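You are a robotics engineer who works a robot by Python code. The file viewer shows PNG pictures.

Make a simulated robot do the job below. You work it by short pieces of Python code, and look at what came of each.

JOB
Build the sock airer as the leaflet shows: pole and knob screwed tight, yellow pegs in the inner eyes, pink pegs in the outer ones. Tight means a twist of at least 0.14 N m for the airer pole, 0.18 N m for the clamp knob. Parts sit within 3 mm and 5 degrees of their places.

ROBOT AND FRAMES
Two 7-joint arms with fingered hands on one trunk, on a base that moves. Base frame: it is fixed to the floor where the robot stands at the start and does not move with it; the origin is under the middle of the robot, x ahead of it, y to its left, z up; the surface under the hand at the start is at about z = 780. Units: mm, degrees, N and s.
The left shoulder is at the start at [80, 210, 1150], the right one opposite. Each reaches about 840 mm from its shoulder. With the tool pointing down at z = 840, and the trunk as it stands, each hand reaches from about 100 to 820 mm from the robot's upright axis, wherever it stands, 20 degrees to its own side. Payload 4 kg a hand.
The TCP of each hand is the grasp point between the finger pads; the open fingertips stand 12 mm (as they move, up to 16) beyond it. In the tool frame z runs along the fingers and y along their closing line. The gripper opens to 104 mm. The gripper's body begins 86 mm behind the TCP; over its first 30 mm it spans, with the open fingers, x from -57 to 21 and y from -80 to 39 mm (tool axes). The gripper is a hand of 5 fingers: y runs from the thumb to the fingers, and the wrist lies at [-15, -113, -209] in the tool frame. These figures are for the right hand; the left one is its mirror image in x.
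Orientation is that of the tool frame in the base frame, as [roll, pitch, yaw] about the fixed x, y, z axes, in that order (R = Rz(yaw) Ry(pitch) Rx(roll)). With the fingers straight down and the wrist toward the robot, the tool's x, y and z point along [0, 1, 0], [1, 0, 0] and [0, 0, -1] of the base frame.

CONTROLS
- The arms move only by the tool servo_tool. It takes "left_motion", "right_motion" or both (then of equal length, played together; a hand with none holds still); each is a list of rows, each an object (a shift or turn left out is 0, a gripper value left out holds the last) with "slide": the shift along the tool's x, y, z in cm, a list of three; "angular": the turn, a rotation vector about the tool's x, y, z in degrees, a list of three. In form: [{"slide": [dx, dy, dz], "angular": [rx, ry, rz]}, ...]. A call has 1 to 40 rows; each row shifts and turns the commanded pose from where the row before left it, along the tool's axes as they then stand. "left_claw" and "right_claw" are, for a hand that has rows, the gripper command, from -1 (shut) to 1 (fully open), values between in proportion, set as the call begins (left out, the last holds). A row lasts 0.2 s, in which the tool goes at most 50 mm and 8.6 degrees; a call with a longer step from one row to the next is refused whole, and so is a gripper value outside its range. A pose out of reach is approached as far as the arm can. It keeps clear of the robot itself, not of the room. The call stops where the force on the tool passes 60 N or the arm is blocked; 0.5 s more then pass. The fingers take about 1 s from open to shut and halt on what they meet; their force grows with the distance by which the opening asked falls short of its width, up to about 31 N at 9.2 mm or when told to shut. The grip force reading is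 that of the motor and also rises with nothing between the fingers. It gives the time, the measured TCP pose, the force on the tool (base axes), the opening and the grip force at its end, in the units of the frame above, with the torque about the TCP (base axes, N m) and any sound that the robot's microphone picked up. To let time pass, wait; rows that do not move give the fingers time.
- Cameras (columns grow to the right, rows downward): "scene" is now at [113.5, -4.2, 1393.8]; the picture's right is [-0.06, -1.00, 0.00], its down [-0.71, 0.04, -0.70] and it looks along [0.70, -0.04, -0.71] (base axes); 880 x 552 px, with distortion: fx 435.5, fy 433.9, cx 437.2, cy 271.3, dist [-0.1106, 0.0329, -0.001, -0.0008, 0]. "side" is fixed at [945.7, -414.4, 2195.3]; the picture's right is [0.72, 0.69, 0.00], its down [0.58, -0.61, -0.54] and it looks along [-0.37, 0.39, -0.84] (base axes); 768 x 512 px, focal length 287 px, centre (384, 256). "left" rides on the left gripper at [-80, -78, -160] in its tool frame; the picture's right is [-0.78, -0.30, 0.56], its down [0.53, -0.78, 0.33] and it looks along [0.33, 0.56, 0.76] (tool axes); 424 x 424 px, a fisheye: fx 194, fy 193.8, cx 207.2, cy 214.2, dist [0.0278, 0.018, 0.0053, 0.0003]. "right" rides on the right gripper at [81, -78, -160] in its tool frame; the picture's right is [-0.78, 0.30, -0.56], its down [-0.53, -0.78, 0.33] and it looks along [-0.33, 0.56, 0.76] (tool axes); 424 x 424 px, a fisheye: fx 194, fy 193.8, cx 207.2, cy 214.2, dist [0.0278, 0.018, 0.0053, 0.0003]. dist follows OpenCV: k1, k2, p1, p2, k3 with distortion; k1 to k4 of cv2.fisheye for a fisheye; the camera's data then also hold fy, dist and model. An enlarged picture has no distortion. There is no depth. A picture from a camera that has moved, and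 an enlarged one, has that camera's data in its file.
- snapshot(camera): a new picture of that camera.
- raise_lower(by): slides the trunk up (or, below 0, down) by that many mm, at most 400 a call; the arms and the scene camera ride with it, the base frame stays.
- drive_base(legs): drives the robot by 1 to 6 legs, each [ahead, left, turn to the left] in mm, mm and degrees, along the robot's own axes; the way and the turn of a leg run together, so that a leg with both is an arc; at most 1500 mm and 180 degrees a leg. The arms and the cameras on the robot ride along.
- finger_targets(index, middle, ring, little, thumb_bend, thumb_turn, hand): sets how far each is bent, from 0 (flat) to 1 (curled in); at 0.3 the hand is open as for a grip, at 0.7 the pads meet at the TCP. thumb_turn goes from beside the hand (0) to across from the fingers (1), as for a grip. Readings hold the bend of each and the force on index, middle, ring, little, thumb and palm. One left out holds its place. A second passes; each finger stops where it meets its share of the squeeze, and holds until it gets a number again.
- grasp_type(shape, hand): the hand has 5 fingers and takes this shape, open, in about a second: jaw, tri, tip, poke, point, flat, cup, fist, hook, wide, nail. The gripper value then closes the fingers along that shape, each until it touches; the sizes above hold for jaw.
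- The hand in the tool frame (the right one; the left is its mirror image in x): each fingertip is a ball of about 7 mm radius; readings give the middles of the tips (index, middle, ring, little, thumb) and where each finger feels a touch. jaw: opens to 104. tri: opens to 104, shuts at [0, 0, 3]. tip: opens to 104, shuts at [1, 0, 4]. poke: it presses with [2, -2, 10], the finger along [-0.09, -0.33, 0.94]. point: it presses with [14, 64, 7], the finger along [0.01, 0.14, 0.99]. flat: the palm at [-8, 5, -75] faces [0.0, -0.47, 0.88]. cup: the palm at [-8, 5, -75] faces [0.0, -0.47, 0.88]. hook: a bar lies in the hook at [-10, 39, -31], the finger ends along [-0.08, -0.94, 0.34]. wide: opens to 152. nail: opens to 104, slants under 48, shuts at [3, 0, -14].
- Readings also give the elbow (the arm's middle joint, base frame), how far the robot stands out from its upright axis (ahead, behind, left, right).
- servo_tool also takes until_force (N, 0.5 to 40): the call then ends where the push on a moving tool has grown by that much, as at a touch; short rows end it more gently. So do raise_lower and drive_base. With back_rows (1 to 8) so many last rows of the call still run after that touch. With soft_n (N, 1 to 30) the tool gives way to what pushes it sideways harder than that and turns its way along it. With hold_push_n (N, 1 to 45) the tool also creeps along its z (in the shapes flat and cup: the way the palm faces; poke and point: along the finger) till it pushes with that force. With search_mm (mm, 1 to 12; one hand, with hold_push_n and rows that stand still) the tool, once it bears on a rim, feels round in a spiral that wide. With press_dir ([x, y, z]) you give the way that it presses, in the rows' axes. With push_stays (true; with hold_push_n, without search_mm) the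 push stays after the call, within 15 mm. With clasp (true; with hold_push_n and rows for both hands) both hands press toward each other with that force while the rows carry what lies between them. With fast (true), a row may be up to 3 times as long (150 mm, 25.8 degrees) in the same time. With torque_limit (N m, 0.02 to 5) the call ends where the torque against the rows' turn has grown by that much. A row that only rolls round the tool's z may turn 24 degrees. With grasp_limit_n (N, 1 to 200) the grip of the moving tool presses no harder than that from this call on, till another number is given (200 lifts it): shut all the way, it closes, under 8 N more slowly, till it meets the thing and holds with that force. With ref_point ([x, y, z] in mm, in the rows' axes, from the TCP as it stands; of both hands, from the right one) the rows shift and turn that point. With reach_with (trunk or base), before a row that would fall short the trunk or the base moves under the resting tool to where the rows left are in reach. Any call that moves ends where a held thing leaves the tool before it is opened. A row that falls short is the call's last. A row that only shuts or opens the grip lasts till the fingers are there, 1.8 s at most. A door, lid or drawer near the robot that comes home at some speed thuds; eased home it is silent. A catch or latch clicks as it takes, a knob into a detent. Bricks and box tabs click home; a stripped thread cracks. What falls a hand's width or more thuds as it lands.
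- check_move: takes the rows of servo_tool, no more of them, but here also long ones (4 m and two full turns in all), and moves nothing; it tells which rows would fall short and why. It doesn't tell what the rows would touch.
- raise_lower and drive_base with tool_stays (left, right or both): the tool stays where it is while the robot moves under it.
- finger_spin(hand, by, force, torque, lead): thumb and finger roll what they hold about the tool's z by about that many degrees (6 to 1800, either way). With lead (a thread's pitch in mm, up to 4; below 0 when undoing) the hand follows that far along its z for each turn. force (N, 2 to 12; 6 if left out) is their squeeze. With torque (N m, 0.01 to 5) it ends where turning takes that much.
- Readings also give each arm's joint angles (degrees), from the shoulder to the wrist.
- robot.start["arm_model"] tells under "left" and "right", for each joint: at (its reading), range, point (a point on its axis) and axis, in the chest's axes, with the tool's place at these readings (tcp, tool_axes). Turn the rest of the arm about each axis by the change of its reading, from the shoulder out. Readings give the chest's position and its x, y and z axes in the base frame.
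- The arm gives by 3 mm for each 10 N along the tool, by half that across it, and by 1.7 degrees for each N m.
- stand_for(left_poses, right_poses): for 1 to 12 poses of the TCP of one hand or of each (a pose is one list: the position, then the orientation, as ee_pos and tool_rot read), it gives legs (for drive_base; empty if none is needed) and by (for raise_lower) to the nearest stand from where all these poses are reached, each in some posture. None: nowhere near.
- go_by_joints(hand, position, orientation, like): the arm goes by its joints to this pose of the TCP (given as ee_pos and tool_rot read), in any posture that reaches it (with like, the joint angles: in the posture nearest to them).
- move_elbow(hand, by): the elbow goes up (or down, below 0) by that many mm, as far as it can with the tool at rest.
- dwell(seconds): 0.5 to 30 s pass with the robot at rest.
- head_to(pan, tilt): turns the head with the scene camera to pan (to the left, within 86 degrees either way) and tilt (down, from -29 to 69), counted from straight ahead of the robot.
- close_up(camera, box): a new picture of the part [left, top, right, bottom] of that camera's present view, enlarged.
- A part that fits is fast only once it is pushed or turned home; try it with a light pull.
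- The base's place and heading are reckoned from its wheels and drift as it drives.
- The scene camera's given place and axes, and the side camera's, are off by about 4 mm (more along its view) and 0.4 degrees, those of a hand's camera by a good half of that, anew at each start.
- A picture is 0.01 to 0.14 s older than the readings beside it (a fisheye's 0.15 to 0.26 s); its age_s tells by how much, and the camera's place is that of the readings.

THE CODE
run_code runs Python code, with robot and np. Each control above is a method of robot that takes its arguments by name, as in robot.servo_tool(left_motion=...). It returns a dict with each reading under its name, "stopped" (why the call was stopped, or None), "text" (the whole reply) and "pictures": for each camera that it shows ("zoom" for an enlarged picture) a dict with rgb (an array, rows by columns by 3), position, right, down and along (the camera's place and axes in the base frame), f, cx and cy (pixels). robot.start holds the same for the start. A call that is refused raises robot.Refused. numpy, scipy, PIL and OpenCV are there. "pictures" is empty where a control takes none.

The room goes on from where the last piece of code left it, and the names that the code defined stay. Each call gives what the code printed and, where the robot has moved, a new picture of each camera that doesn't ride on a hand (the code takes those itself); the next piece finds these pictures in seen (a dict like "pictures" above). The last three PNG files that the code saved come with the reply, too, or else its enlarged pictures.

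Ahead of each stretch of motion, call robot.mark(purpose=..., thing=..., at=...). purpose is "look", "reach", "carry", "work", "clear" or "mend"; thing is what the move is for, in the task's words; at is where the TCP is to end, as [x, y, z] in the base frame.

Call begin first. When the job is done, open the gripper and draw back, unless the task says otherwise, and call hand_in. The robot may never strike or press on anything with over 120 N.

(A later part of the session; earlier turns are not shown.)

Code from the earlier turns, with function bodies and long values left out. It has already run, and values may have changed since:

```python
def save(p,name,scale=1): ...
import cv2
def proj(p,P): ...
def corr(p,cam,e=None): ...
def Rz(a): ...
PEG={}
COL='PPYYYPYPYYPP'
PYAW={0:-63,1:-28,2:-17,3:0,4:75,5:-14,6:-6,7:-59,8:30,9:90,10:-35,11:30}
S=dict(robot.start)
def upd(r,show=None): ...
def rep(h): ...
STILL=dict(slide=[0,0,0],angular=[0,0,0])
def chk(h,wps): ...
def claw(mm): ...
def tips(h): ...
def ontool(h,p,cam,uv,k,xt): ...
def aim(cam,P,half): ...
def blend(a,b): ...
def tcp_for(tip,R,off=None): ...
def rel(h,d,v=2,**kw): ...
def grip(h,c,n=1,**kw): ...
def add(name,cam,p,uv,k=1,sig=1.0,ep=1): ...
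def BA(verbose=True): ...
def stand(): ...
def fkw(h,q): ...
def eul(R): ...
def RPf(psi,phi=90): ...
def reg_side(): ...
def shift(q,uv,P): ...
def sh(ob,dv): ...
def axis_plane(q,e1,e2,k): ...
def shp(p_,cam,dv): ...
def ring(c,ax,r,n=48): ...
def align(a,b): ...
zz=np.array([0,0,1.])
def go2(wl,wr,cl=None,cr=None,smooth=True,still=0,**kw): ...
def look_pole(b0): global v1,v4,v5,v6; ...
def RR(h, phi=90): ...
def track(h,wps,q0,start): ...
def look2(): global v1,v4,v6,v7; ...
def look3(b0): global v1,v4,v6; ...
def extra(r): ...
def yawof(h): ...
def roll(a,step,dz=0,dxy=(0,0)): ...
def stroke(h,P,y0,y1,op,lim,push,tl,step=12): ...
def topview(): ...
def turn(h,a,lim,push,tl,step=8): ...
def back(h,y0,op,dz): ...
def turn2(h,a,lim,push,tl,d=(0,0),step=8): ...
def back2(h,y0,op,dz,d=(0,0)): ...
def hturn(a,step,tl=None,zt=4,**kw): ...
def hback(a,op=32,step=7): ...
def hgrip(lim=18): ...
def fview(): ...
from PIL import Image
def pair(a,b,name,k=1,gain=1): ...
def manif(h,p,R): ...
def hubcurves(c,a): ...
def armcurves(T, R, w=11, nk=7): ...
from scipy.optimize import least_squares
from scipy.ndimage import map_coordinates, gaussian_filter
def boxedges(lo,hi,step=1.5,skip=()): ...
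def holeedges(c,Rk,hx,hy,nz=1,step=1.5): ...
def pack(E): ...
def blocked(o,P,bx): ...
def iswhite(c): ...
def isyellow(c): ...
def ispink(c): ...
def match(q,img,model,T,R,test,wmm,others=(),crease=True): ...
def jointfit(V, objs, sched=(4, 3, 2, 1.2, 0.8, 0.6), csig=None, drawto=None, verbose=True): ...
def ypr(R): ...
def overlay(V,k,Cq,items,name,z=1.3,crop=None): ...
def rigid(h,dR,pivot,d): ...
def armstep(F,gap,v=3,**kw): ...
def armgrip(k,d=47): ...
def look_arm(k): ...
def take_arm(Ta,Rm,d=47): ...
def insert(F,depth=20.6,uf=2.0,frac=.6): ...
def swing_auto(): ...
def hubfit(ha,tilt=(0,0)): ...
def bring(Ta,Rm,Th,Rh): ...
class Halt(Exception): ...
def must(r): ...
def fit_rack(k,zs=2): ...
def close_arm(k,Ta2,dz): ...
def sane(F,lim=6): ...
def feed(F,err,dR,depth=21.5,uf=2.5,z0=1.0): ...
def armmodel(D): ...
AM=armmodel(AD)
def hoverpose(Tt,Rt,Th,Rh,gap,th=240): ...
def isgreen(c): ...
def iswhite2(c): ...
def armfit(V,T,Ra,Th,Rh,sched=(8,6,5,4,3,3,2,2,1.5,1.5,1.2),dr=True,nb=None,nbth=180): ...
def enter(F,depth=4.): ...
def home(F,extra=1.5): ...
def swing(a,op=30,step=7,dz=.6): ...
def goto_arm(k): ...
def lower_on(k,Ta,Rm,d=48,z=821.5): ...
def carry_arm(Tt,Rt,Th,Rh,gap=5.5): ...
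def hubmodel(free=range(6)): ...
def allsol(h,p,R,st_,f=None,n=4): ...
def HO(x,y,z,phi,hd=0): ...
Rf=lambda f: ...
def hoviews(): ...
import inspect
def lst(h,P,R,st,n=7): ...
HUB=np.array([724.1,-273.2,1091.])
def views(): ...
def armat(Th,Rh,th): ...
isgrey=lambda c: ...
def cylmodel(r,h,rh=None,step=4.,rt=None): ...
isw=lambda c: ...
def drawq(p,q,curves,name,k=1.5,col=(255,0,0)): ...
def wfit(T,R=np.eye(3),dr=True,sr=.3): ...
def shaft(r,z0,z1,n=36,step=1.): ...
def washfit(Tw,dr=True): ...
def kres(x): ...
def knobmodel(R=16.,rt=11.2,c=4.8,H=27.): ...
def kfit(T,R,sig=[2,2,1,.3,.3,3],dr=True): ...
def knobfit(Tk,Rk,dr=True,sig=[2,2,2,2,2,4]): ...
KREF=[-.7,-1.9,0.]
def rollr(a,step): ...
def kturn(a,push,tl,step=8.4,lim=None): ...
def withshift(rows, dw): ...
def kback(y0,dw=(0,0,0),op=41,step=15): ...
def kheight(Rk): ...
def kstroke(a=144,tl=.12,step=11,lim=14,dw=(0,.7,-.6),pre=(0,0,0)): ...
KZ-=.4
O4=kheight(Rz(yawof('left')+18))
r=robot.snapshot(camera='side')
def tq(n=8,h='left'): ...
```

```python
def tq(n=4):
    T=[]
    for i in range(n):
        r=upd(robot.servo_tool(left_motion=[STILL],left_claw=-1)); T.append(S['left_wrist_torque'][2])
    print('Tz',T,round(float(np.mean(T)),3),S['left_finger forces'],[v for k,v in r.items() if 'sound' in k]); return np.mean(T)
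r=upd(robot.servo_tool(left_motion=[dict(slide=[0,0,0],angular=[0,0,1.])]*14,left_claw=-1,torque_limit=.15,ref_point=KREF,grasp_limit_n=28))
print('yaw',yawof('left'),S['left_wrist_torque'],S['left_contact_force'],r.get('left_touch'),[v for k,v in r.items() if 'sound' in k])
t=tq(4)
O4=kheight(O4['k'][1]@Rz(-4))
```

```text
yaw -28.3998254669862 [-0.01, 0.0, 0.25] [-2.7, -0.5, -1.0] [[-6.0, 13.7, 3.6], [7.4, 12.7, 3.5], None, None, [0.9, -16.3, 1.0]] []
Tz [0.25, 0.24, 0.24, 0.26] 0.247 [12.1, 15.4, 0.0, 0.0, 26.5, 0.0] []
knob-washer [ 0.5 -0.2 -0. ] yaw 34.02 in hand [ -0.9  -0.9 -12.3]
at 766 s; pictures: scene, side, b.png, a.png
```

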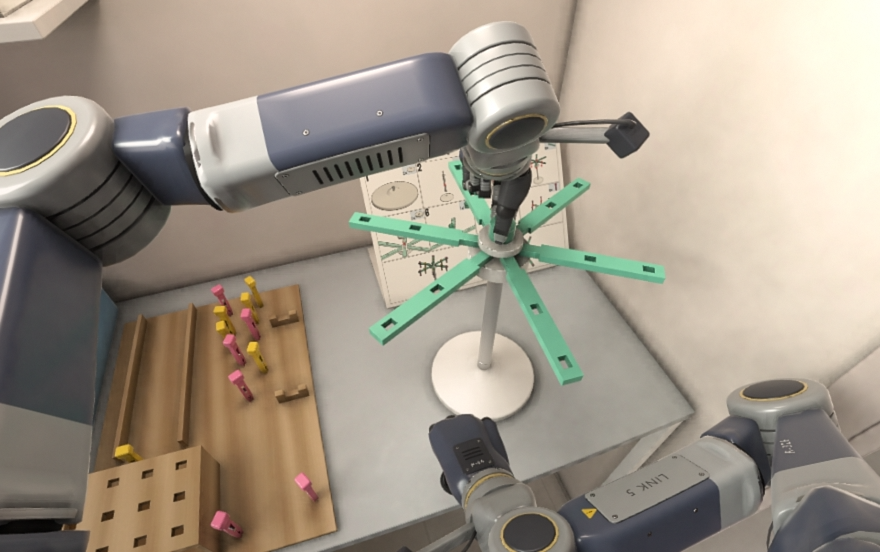

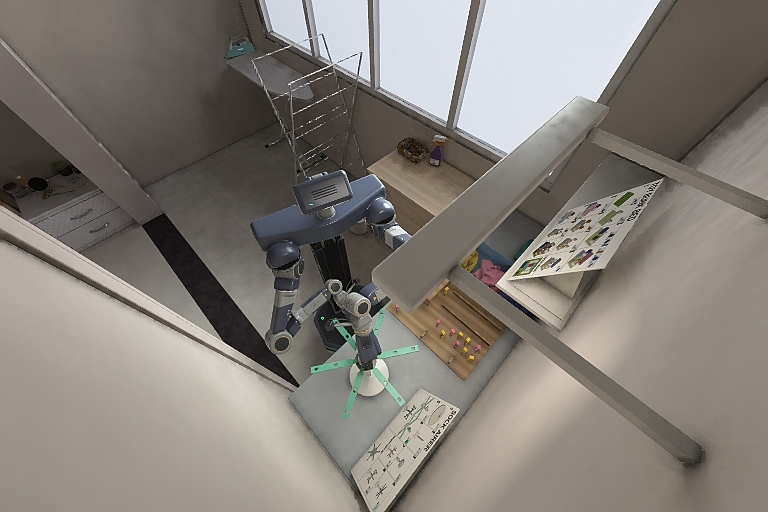

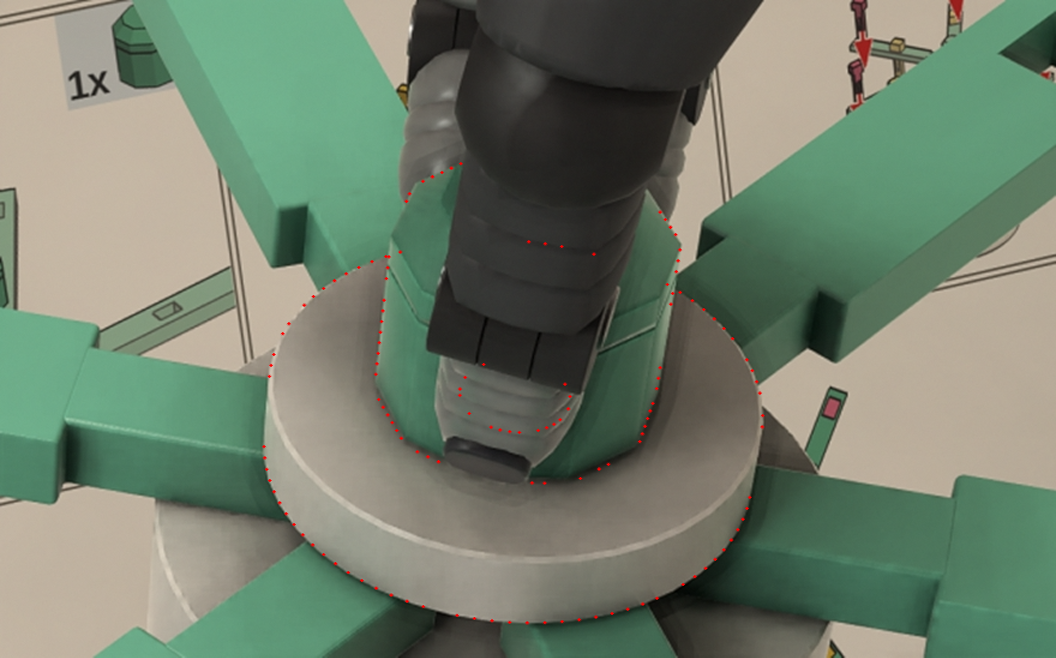

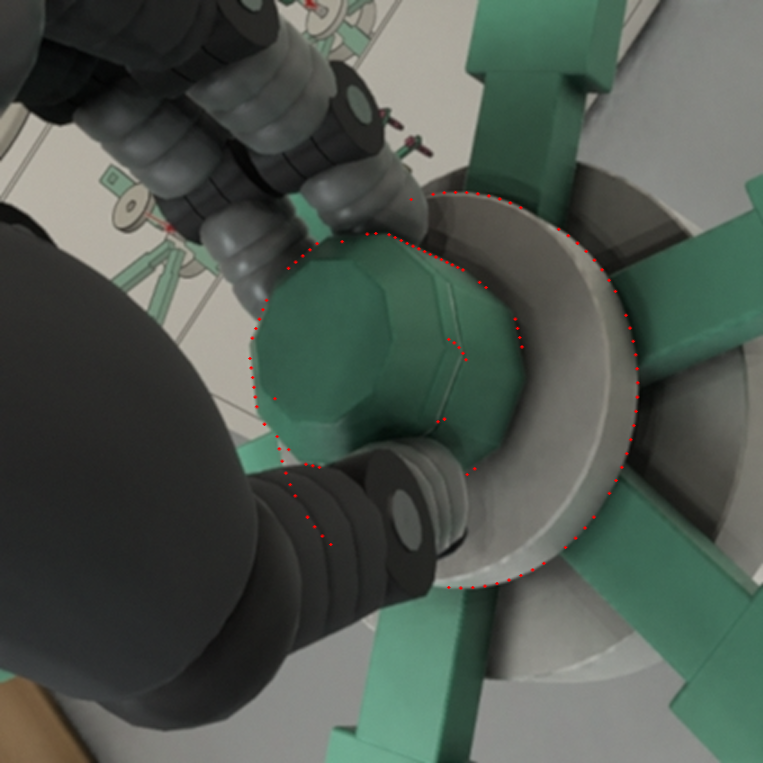

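```python
r=upd(robot.servo_tool(left_motion=[dict(slide=[0,0,0],angular=[0,0,1.])]*4,left_claw=-1,torque_limit=.08,ref_point=KREF))
print('yaw',yawof('left'),S['left_wrist_torque'],S['left_contact_force'],[v for k,v in r.items() if 'sound' in k])
t=tq(3)
save(aim('scene',[724,-273,800],60),'a.png')
```

```text
yaw -32.20000000000001 [-0.01, -0.03, 0.19] [-1.3, 0.4, 0.2] []
Tz [0.25, 0.24, 0.18] 0.223 [12.2, 15.8, 0.0, 0.0, 25.7, 0.1] []
at 768 s; pictures: scene, side, a.png
```

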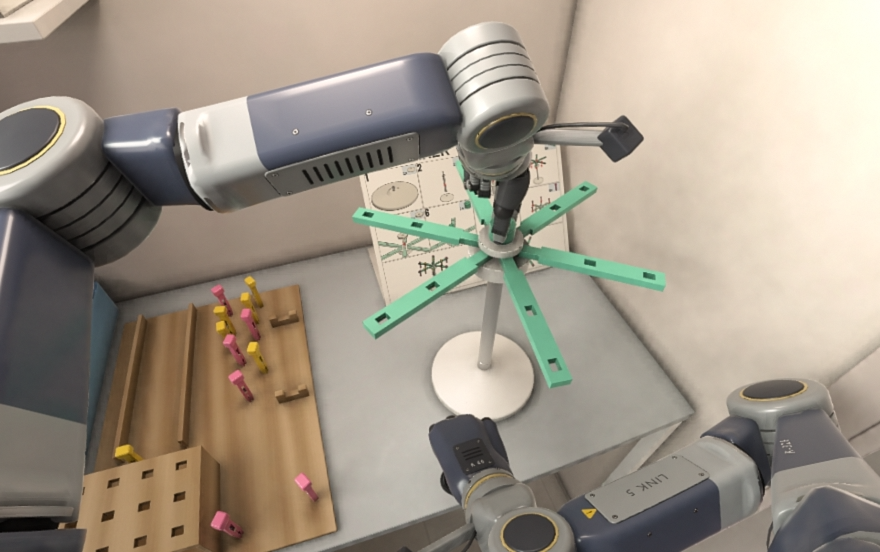

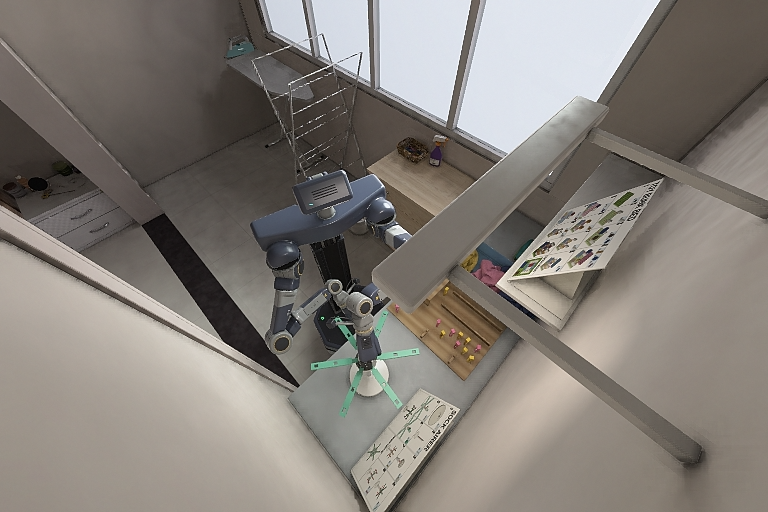

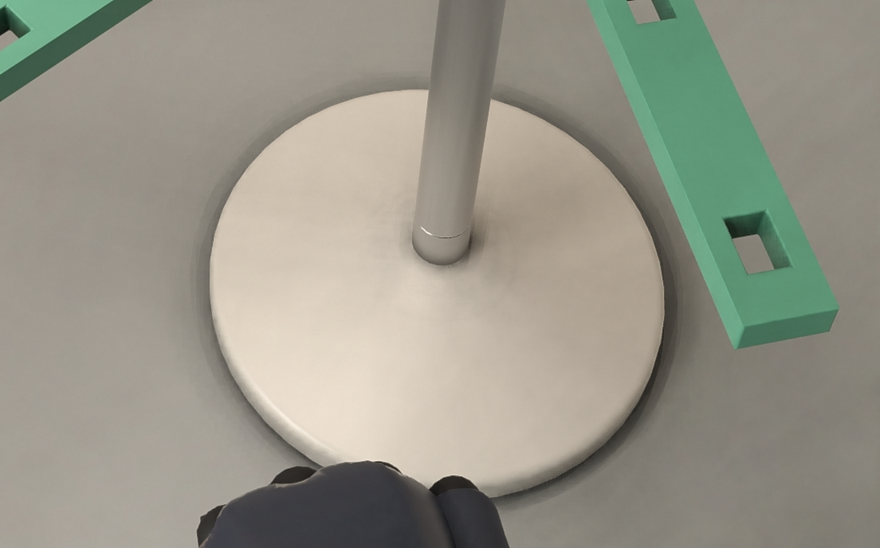

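```python
a0=aim('scene',HUB+[-170,20,10],30)
r=upd(robot.servo_tool(left_motion=[STILL]*4+[dict(slide=[0,0,0],angular=[0,0,1.])]*7+[STILL]*2,left_claw=-1,torque_limit=.08,ref_point=KREF,hold_push_n=7))
print('yaw',yawof('left'),S['left_ee_pos'],S['left_wrist_torque'],S['left_contact_force'],r.get('left_touch'),[v for k,v in r.items() if 'sound' in k])
t=tq(4)
a1=aim('scene',HUB+[-170,20,10],30); pair(a0,a1,'a.png',.8)
```

```text
yaw -39.4 [725.8, -273.6, 1125.4] [-0.02, -0.07, 0.26] [-1.3, 1.0, 6.6] [[-6.1, 14.1, 4.0], [7.2, 13.3, 4.7], None, None, [0.0, -16.2, 1.5]] []
Tz [0.28, 0.24, 0.27, 0.29] 0.27 [13.2, 16.5, 0.0, 0.1, 27.1, 0.1] []
at 774 s; pictures: scene, side, a.png
```

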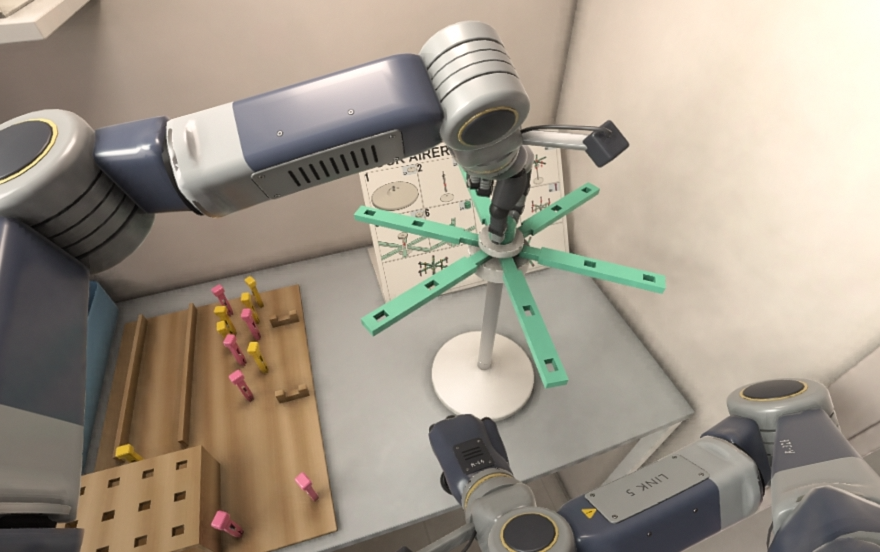

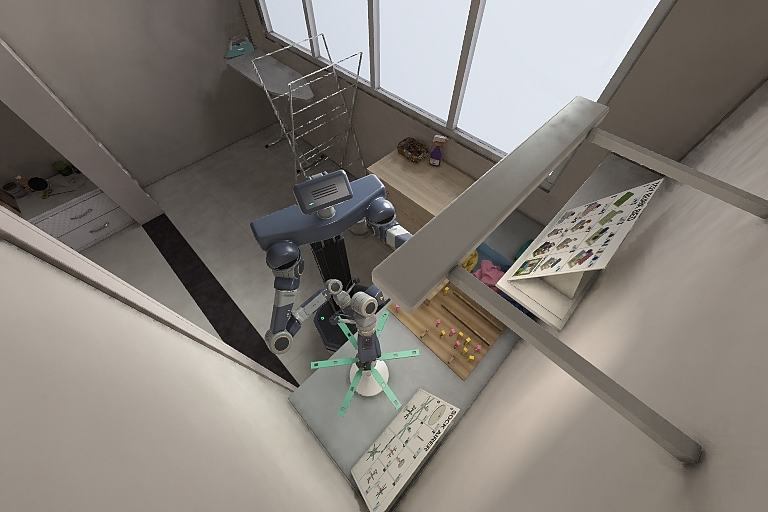

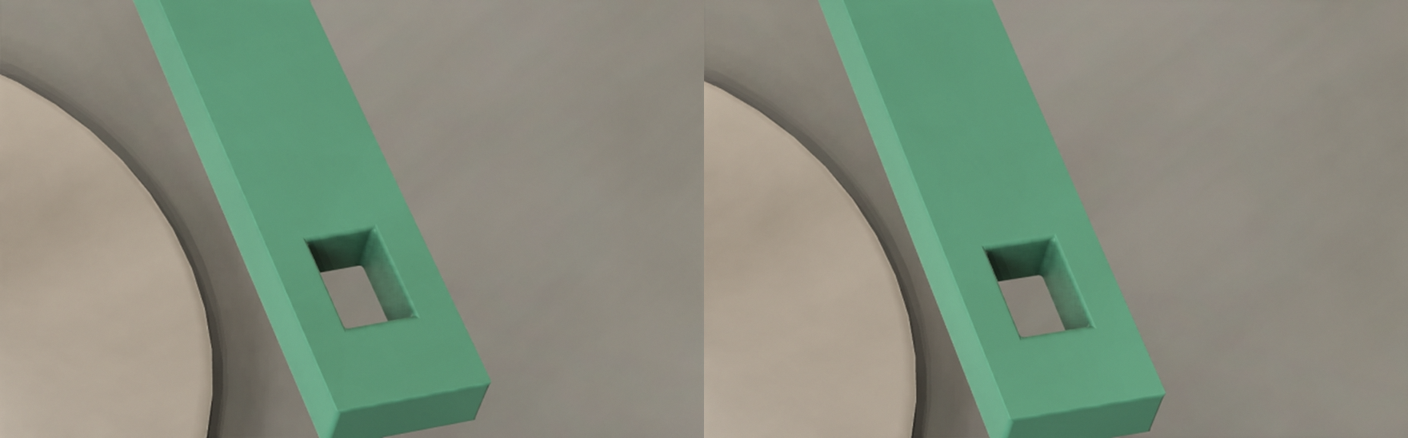

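```python
zp=aim('scene',[606,46,830],22); save(zp,'a.png',1.3)
zq=aim('scene',[590,155,830],22); save(zq,'b.png',1.3)
zs=aim('scene',[900,125,840],46); save(zs,'c.png',1.6)
```

```text
at 774 s; pictures: a.png, b.png, c.png
```

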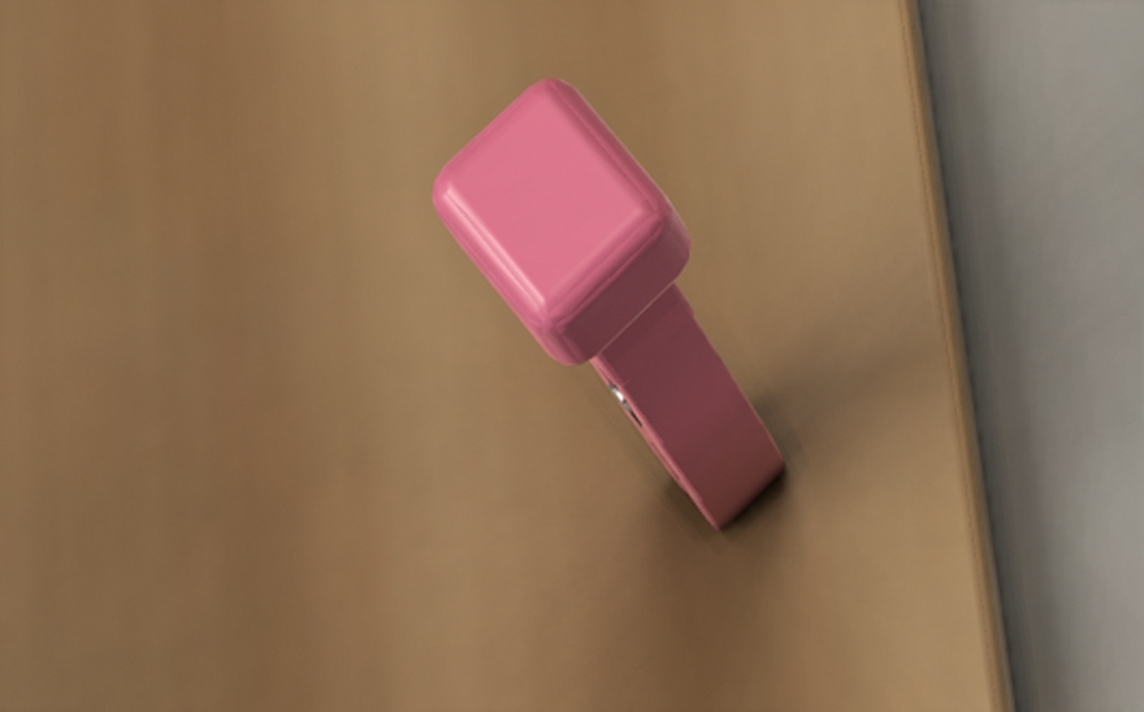

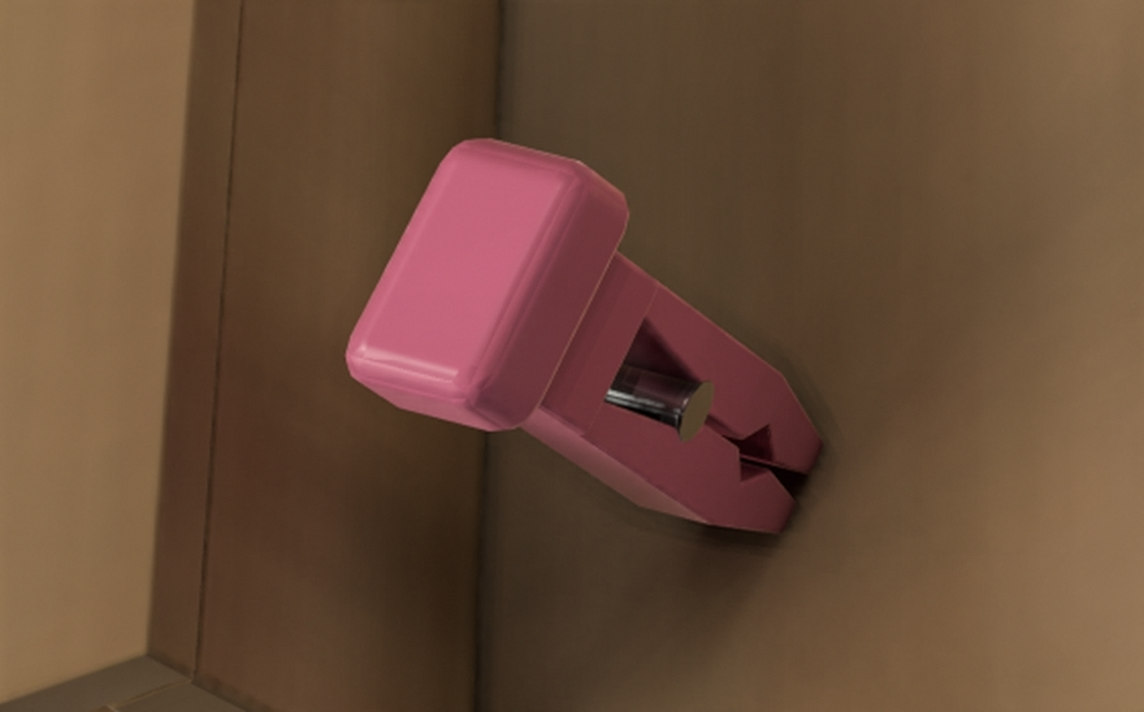

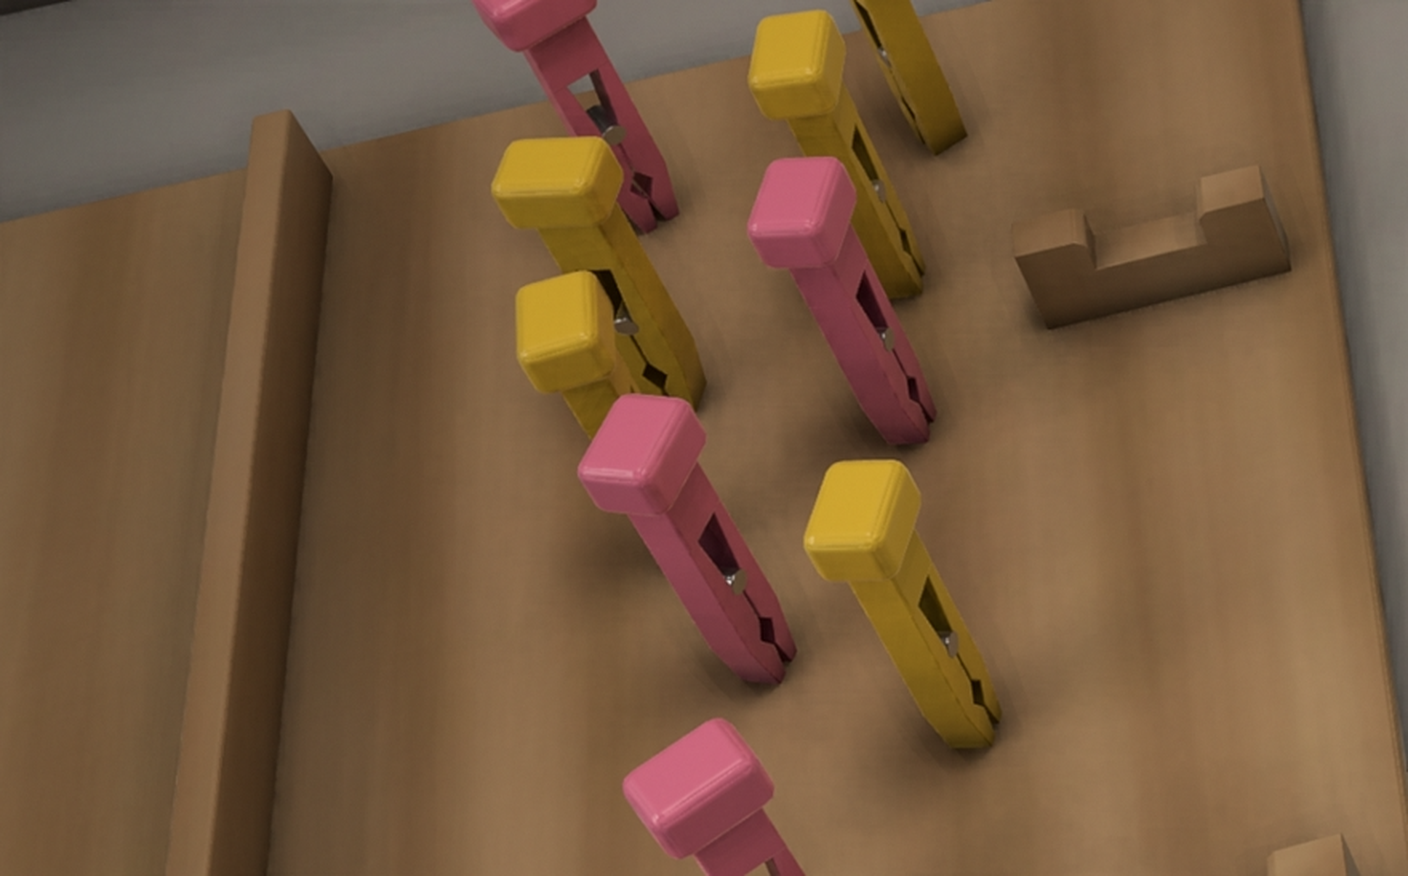

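```python
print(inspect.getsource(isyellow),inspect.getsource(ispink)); print(PEG,PYAW,COL)
def pegmodel(d):
    a,b,h,r,s1,s2,L,t1,tl=d; E=[]; half=np.array([a/2-r,b/2-r,h/2-r]); c=np.array([0,0,-h/2])
    for ax in range(3):
        u,v=[i for i in range(3) if i!=ax]
        for su in(-1,1):
            for sv in(-1,1):
                def nn(t):
                    n=np.zeros(3); n[u]=su*np.cos(np.radians(t)); n[v]=sv*np.sin(np.radians(t)); return n
                for t in(11.25,33.75,56.25,78.75):
                    for f in np.linspace(-.85,.85,7):
                        p=c.copy(); p[ax]+=f*half[ax]; p[u]+=su*half[u]; p[v]+=sv*half[v]; dd=np.zeros(3); dd[ax]=1
                        E.append((p+r*nn(t),dd,nn(t-11.25),nn(t+11.25),0))
    X,Y=np.eye(3)[:2]
    for sx in(-1,1):
        sl=np.array([sx*tl,0,-(s1-t1)/2]); sl/=np.linalg.norm(sl)
        for sy in(-1,1):
            for f in np.linspace(.03,.97,26): E.append((np.array([sx*s1/2,sy*s2/2,-h-f*(L-h-tl)]),zz*1.,sx*X,sy*Y,0))
            dd=np.array([sx*(t1-s1)/2,0,-tl]); dd/=np.linalg.norm(dd)
            for f in np.linspace(.1,.9,10): E.append((np.array([sx*(s1+f*(t1-s1))/2,sy*s2/2,-L+tl*(1-f)]),dd,sl,sy*Y,0))
        for f in np.linspace(-.8,.8,9): E.append((np.array([sx*t1/2,f*s2/2,-L]),Y,sl,-zz,0))
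        for f in (-.8,-.6,-.4,.4,.6,.8): E.append((np.array([f*t1/2,sx*s2/2,-L]),X,sx*Y,-zz,0))
    return pack(E),[((-a/2+.8,-b/2+.8,-h+.8),(a/2-.8,b/2-.8,-.8)),((-s1/2,-s2/2,-L+tl),(s1/2,s2/2,-h))]
PD=np.array([19,15,14,2,12.6,9.4,80,8,15.])
names=list(PEG); print(names)
```

```text
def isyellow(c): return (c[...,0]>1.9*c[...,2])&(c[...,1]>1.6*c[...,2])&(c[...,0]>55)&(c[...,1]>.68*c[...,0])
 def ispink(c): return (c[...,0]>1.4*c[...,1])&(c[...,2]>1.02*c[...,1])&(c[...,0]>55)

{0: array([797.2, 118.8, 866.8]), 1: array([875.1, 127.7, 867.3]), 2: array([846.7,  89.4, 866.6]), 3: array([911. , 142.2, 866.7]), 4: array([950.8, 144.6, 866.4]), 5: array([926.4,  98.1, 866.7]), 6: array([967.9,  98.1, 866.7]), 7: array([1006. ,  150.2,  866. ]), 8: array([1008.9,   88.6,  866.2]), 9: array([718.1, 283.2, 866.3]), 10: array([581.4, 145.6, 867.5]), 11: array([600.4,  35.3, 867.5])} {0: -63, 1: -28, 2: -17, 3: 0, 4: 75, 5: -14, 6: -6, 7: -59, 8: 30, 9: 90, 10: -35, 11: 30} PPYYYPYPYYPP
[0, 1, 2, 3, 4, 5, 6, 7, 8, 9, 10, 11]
at 774 s; pictures: none, as the robot has not moved
```

```python
PT={'P':ispink,'Y':isyellow}
ZB=789.4
PP={i:np.array([PEG[i][0]+5.5,PEG[i][1]+3,PYAW[i]],float) for i in range(12)}
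PV={i:aim('scene',[PP[i][0],PP[i][1],830],24) for i in range(12)}
PQ={i:corr(PV[i],'scene') for i in PV}; PI={i:gaussian_filter(PV[i]['rgb'].astype(float),(.7,.7,0)) for i in PV}
def pegpose(p,d): return np.array([p[0],p[1],ZB+d[6]]),Rz(p[2])
def fitall(PP,PD,sched,freed):
    for w in sched:
        M=pegmodel(PD); Ms={}
        for i in PP:
            oth=[(M,*pegpose(PP[j],PD)) for j in PP if j!=i and np.linalg.norm(PP[j][:2]-PP[i][:2])<110]
            Ms[i]=match(PQ[i],PI[i],M,*pegpose(PP[i],PD),PT[COL[i]],w,oth,False)
        P0=M[0][0]; J=[(pegmodel(PD+np.eye(9)[k]*.1)[0][0]-P0)/.1 for k in range(9)]; J=np.array(J)
        def res(x,split=False):
            dd=x[:9]*freed; P=P0+np.tensordot(dd,J,1); r=[]
            for i in PP:
                T,R=pegpose(PP[i]+x[9+3*i:12+3*i],PD+dd); k,pos,nn,sc=Ms[i]; r.append(((proj(PQ[i],P[k]@R.T+T)-pos)*nn).sum(1)/sc if len(k) else np.zeros(0))
            if split: return r
            r=np.concatenate(r); c=max(.12,w*.22); return np.concatenate([np.sign(r)*c*np.sqrt(np.log1p((r/c)**2))/.3,x[:9]/2,x[9:]/8])
        x=least_squares(res,np.zeros(45),method='lm',max_nfev=600).x; rr=res(x,True)
        PD=PD+x[:9]*freed; PP={i:PP[i]+x[9+3*i:12+3*i] for i in PP}
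    print(PD.round(2)); 
    for i in PP: print(i,COL[i],PP[i].round(1),len(rr[i]),round(float(np.median(abs(rr[i]))),2) if len(rr[i]) else None)
    return PP,PD
PP,PD=fitall(PP,PD,(7,6,5,4,3,3),np.zeros(9))
PP,PD=fitall(PP,PD,(3,2.5,2,2,1.5,1.2,1,.8),np.ones(9))
PM=pegmodel(PD)
def ov(p,q,items,z=1):
    im=cv2.resize(p['rgb'],None,fx=z,fy=z,interpolation=cv2.INTER_CUBIC)
    for (model,T_,R_) in items:
        (P,Dd,N1,N2,kind),bx=model; o=R_.T@(q['position']-T_); v=o-P; f1=(N1*v).sum(1);f2=(N2*v).sum(1)
        ok=(np.where(kind==0,f1*f2<0,f1>0))&~blocked(o,P,bx)
        for u in (proj(q,P[ok]@R_.T+T_)+.5)*z-.5:
            if np.all(np.abs(u)<1e4): cv2.circle(im,tuple(np.round(u*16).astype(int)),18,(0,255,255),-1,cv2.LINE_AA,4)
    return im
ims=[ov(PV[i],PQ[i],[(PM,*pegpose(PP[i],PD))])[:,240:640] for i in range(12)]
Image.fromarray(np.concatenate([np.concatenate(ims[:4],1),np.concatenate(ims[4:8],1)],0)).save('a.png'); Image.fromarray(np.concatenate(ims[8:],1)).save('b.png')
```

```text
[19.  15.  14.   2.  12.6  9.4 80.   8.  15. ]
0 P [801.9 122.8 -63.6] 83 0.16
1 P [880.3 132.6 -17.5] 107 0.28
2 Y [851.4  93.8 -11.4] 110 0.24
3 Y [915.3 146.6   3.8] 39 0.19
4 Y [954.8 148.8  75.9] 80 0.18
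5 P [931.7 102.4 -11.6] 87 0.21
6 Y [972.3 102.7  -5.2] 75 0.16
7 P [1010.5  154.6  -61.1] 101 0.17
8 Y [1012.9   92.6   23.5] 105 0.26
9 Y [722.9 287.7  81.6] 54 0.27
10 P [587.  151.2 -29. ] 68 0.17
11 P [605.8  40.9  25.4] 72 0.34
[20.  15.  14.   3.  12.8  8.2 80.2  7.8 15.8]
0 P [802.1 123.  -64. ] 76 0.05
1 P [880.1 132.5 -25. ] 104 0.05
2 Y [851.2  93.7 -18. ] 97 0.05
3 Y [915.1 146.7   2.1] 32 0.05
4 Y [955.1 148.7  73.3] 73 0.05
5 P [931.5 102.4 -15.9] 77 0.06
6 Y [972.3 102.6  -9.1] 71 0.04
7 P [1010.2  154.5  -61.6] 80 0.03
8 Y [1012.7   92.6   28.2] 82 0.05
9 Y [722.6 287.4  88.6] 42 0.04
10 P [587.2 151.2 -30.4] 60 0.07
11 P [605.6  40.8  29.1] 60 0.07
at 774 s; pictures: a.png, b.png
```

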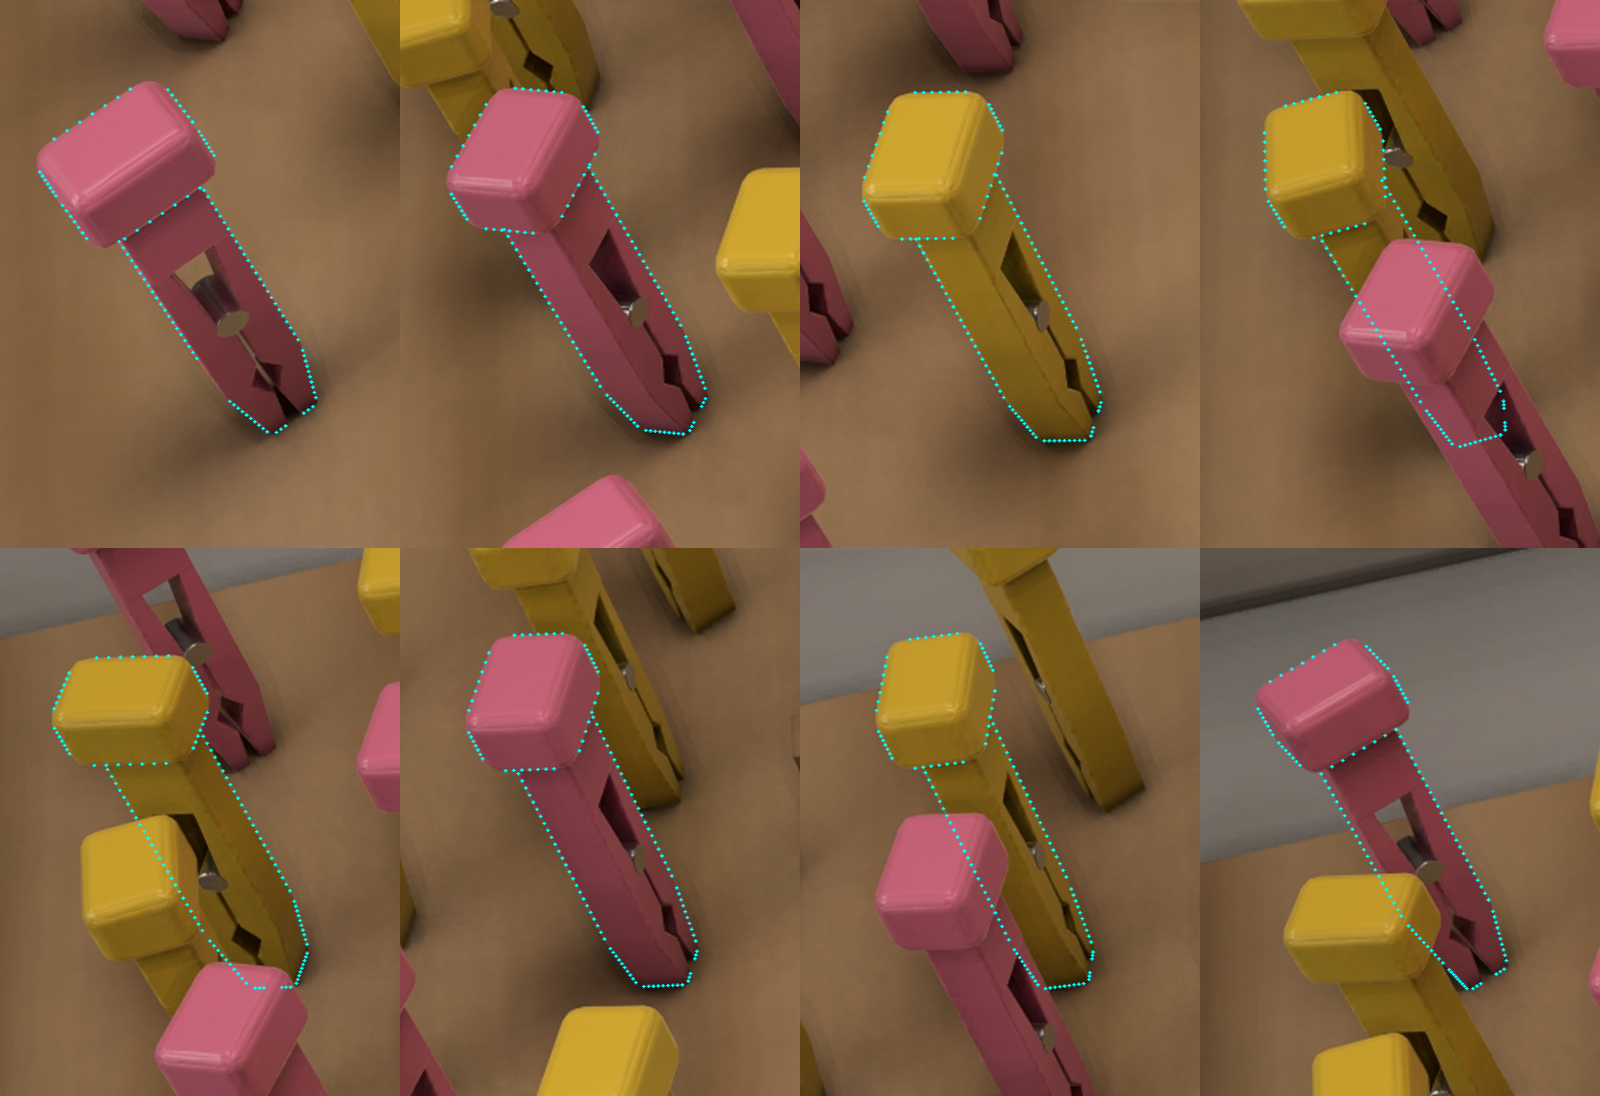

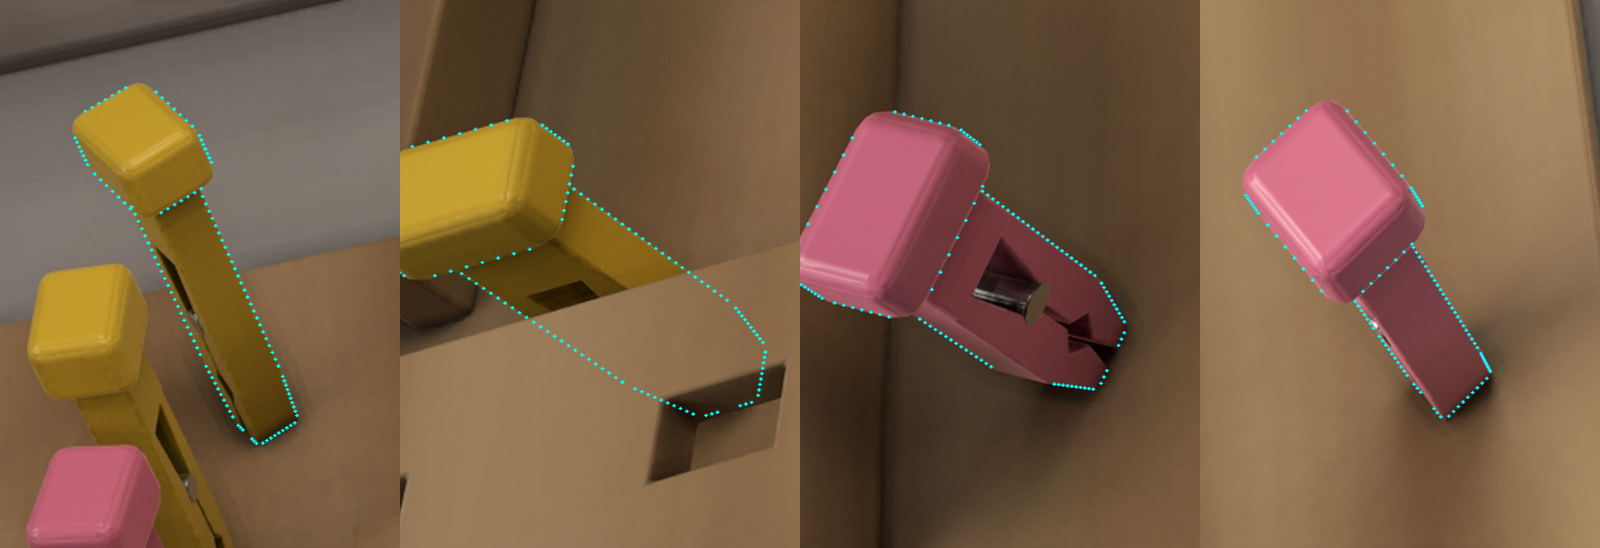

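```python
def fitarms(ths,V=None,prior=None,sig=[1.5,1.5,.5,1,1.5,3],sched=(6,5,4,3,2,1.5,1.2,1)):
    if V is None: V=dict(S=aim('scene',HUB+[-60,40,10],80),S2=aim('scene',HUB+[0,-110,10],70),S3=aim('scene',HUB+[80,40,10],60))
    objs={}
    for k,th in enumerate(ths):
        T_,R_=prior[k] if prior else (np.array([724.6,-273.3,1091.5])+Rz(th)@[26.2,0,9.3],Rz(th+180))
        objs[k]=dict(model=AM,T=T_,R=R_,test=isgreen,sig=sig)
    O,Cq,cov=jointfit(V,objs,sched=sched,csig=dict(S=.1),verbose=False,drawto={'S':('a.png',1.3),'S2':('b.png',1.3)})
    for k in O: print(k,O[k][0].round(1),ypr(O[k][1]),'inner',(O[k][0]+O[k][1]@[-85,0,0]).round(1),'outer',(O[k][0]+O[k][1]@[-155,0,0]).round(1))
    return O
Pm=AM[0][0]; kd=AM[0][4]; print(np.unique(Pm[kd==1][:,0].round(1))[[0,-1]],np.unique(Pm[kd==1][:,1].round(2))[[0,-1]],AM[1])
AR=fitarms([-9.3+60*k for k in range(6)])
```

```text
[-161.9  -78.1] [-5.2  5.2] [((-174.4, -11.0, -9.0), (-24.5, 11.0, 0)), ((-24.5, -7.0, -9.0), (6.8, 7.0, 0)), ((-4.8, -4.8, -29.3), (4.8, 4.8, -9.0))]
0 [ 750.1 -277.6 1100.8] [ -0.6   0.1 171.3] inner [ 834.2 -290.4 1100.9] outer [ 903.4 -300.9 1101. ]
1 [ 741.1 -252.9 1101. ] [  -0.1    0.  -128.7] inner [ 794.3 -186.5 1101.1] outer [ 838.  -131.9 1101.1]
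2 [ 715.2 -248.1 1100.9] [ -1.1   0.5 -68.4] inner [ 683.9 -169.1 1101.7] outer [ 658.1 -104.  1102.4]
3 [ 692.9 -268.7 1099.9] [ -2.1   4.  -10.4] inner [ 609.5 -253.4 1105.8] outer [ 540.8 -240.7 1110.7]
4 [ 707.8 -293.5 1101.1] [-0.3  0.4 51.3] inner [ 654.7 -359.8 1101.7] outer [ 610.9 -414.5 1102.1]
5 [ 734.2 -297.7 1100.9] [  0.6   0.3 111.2] inner [ 764.9 -376.9 1101.3] outer [ 790.3 -442.1 1101.7]
at 774 s; pictures: a.png, b.png
```

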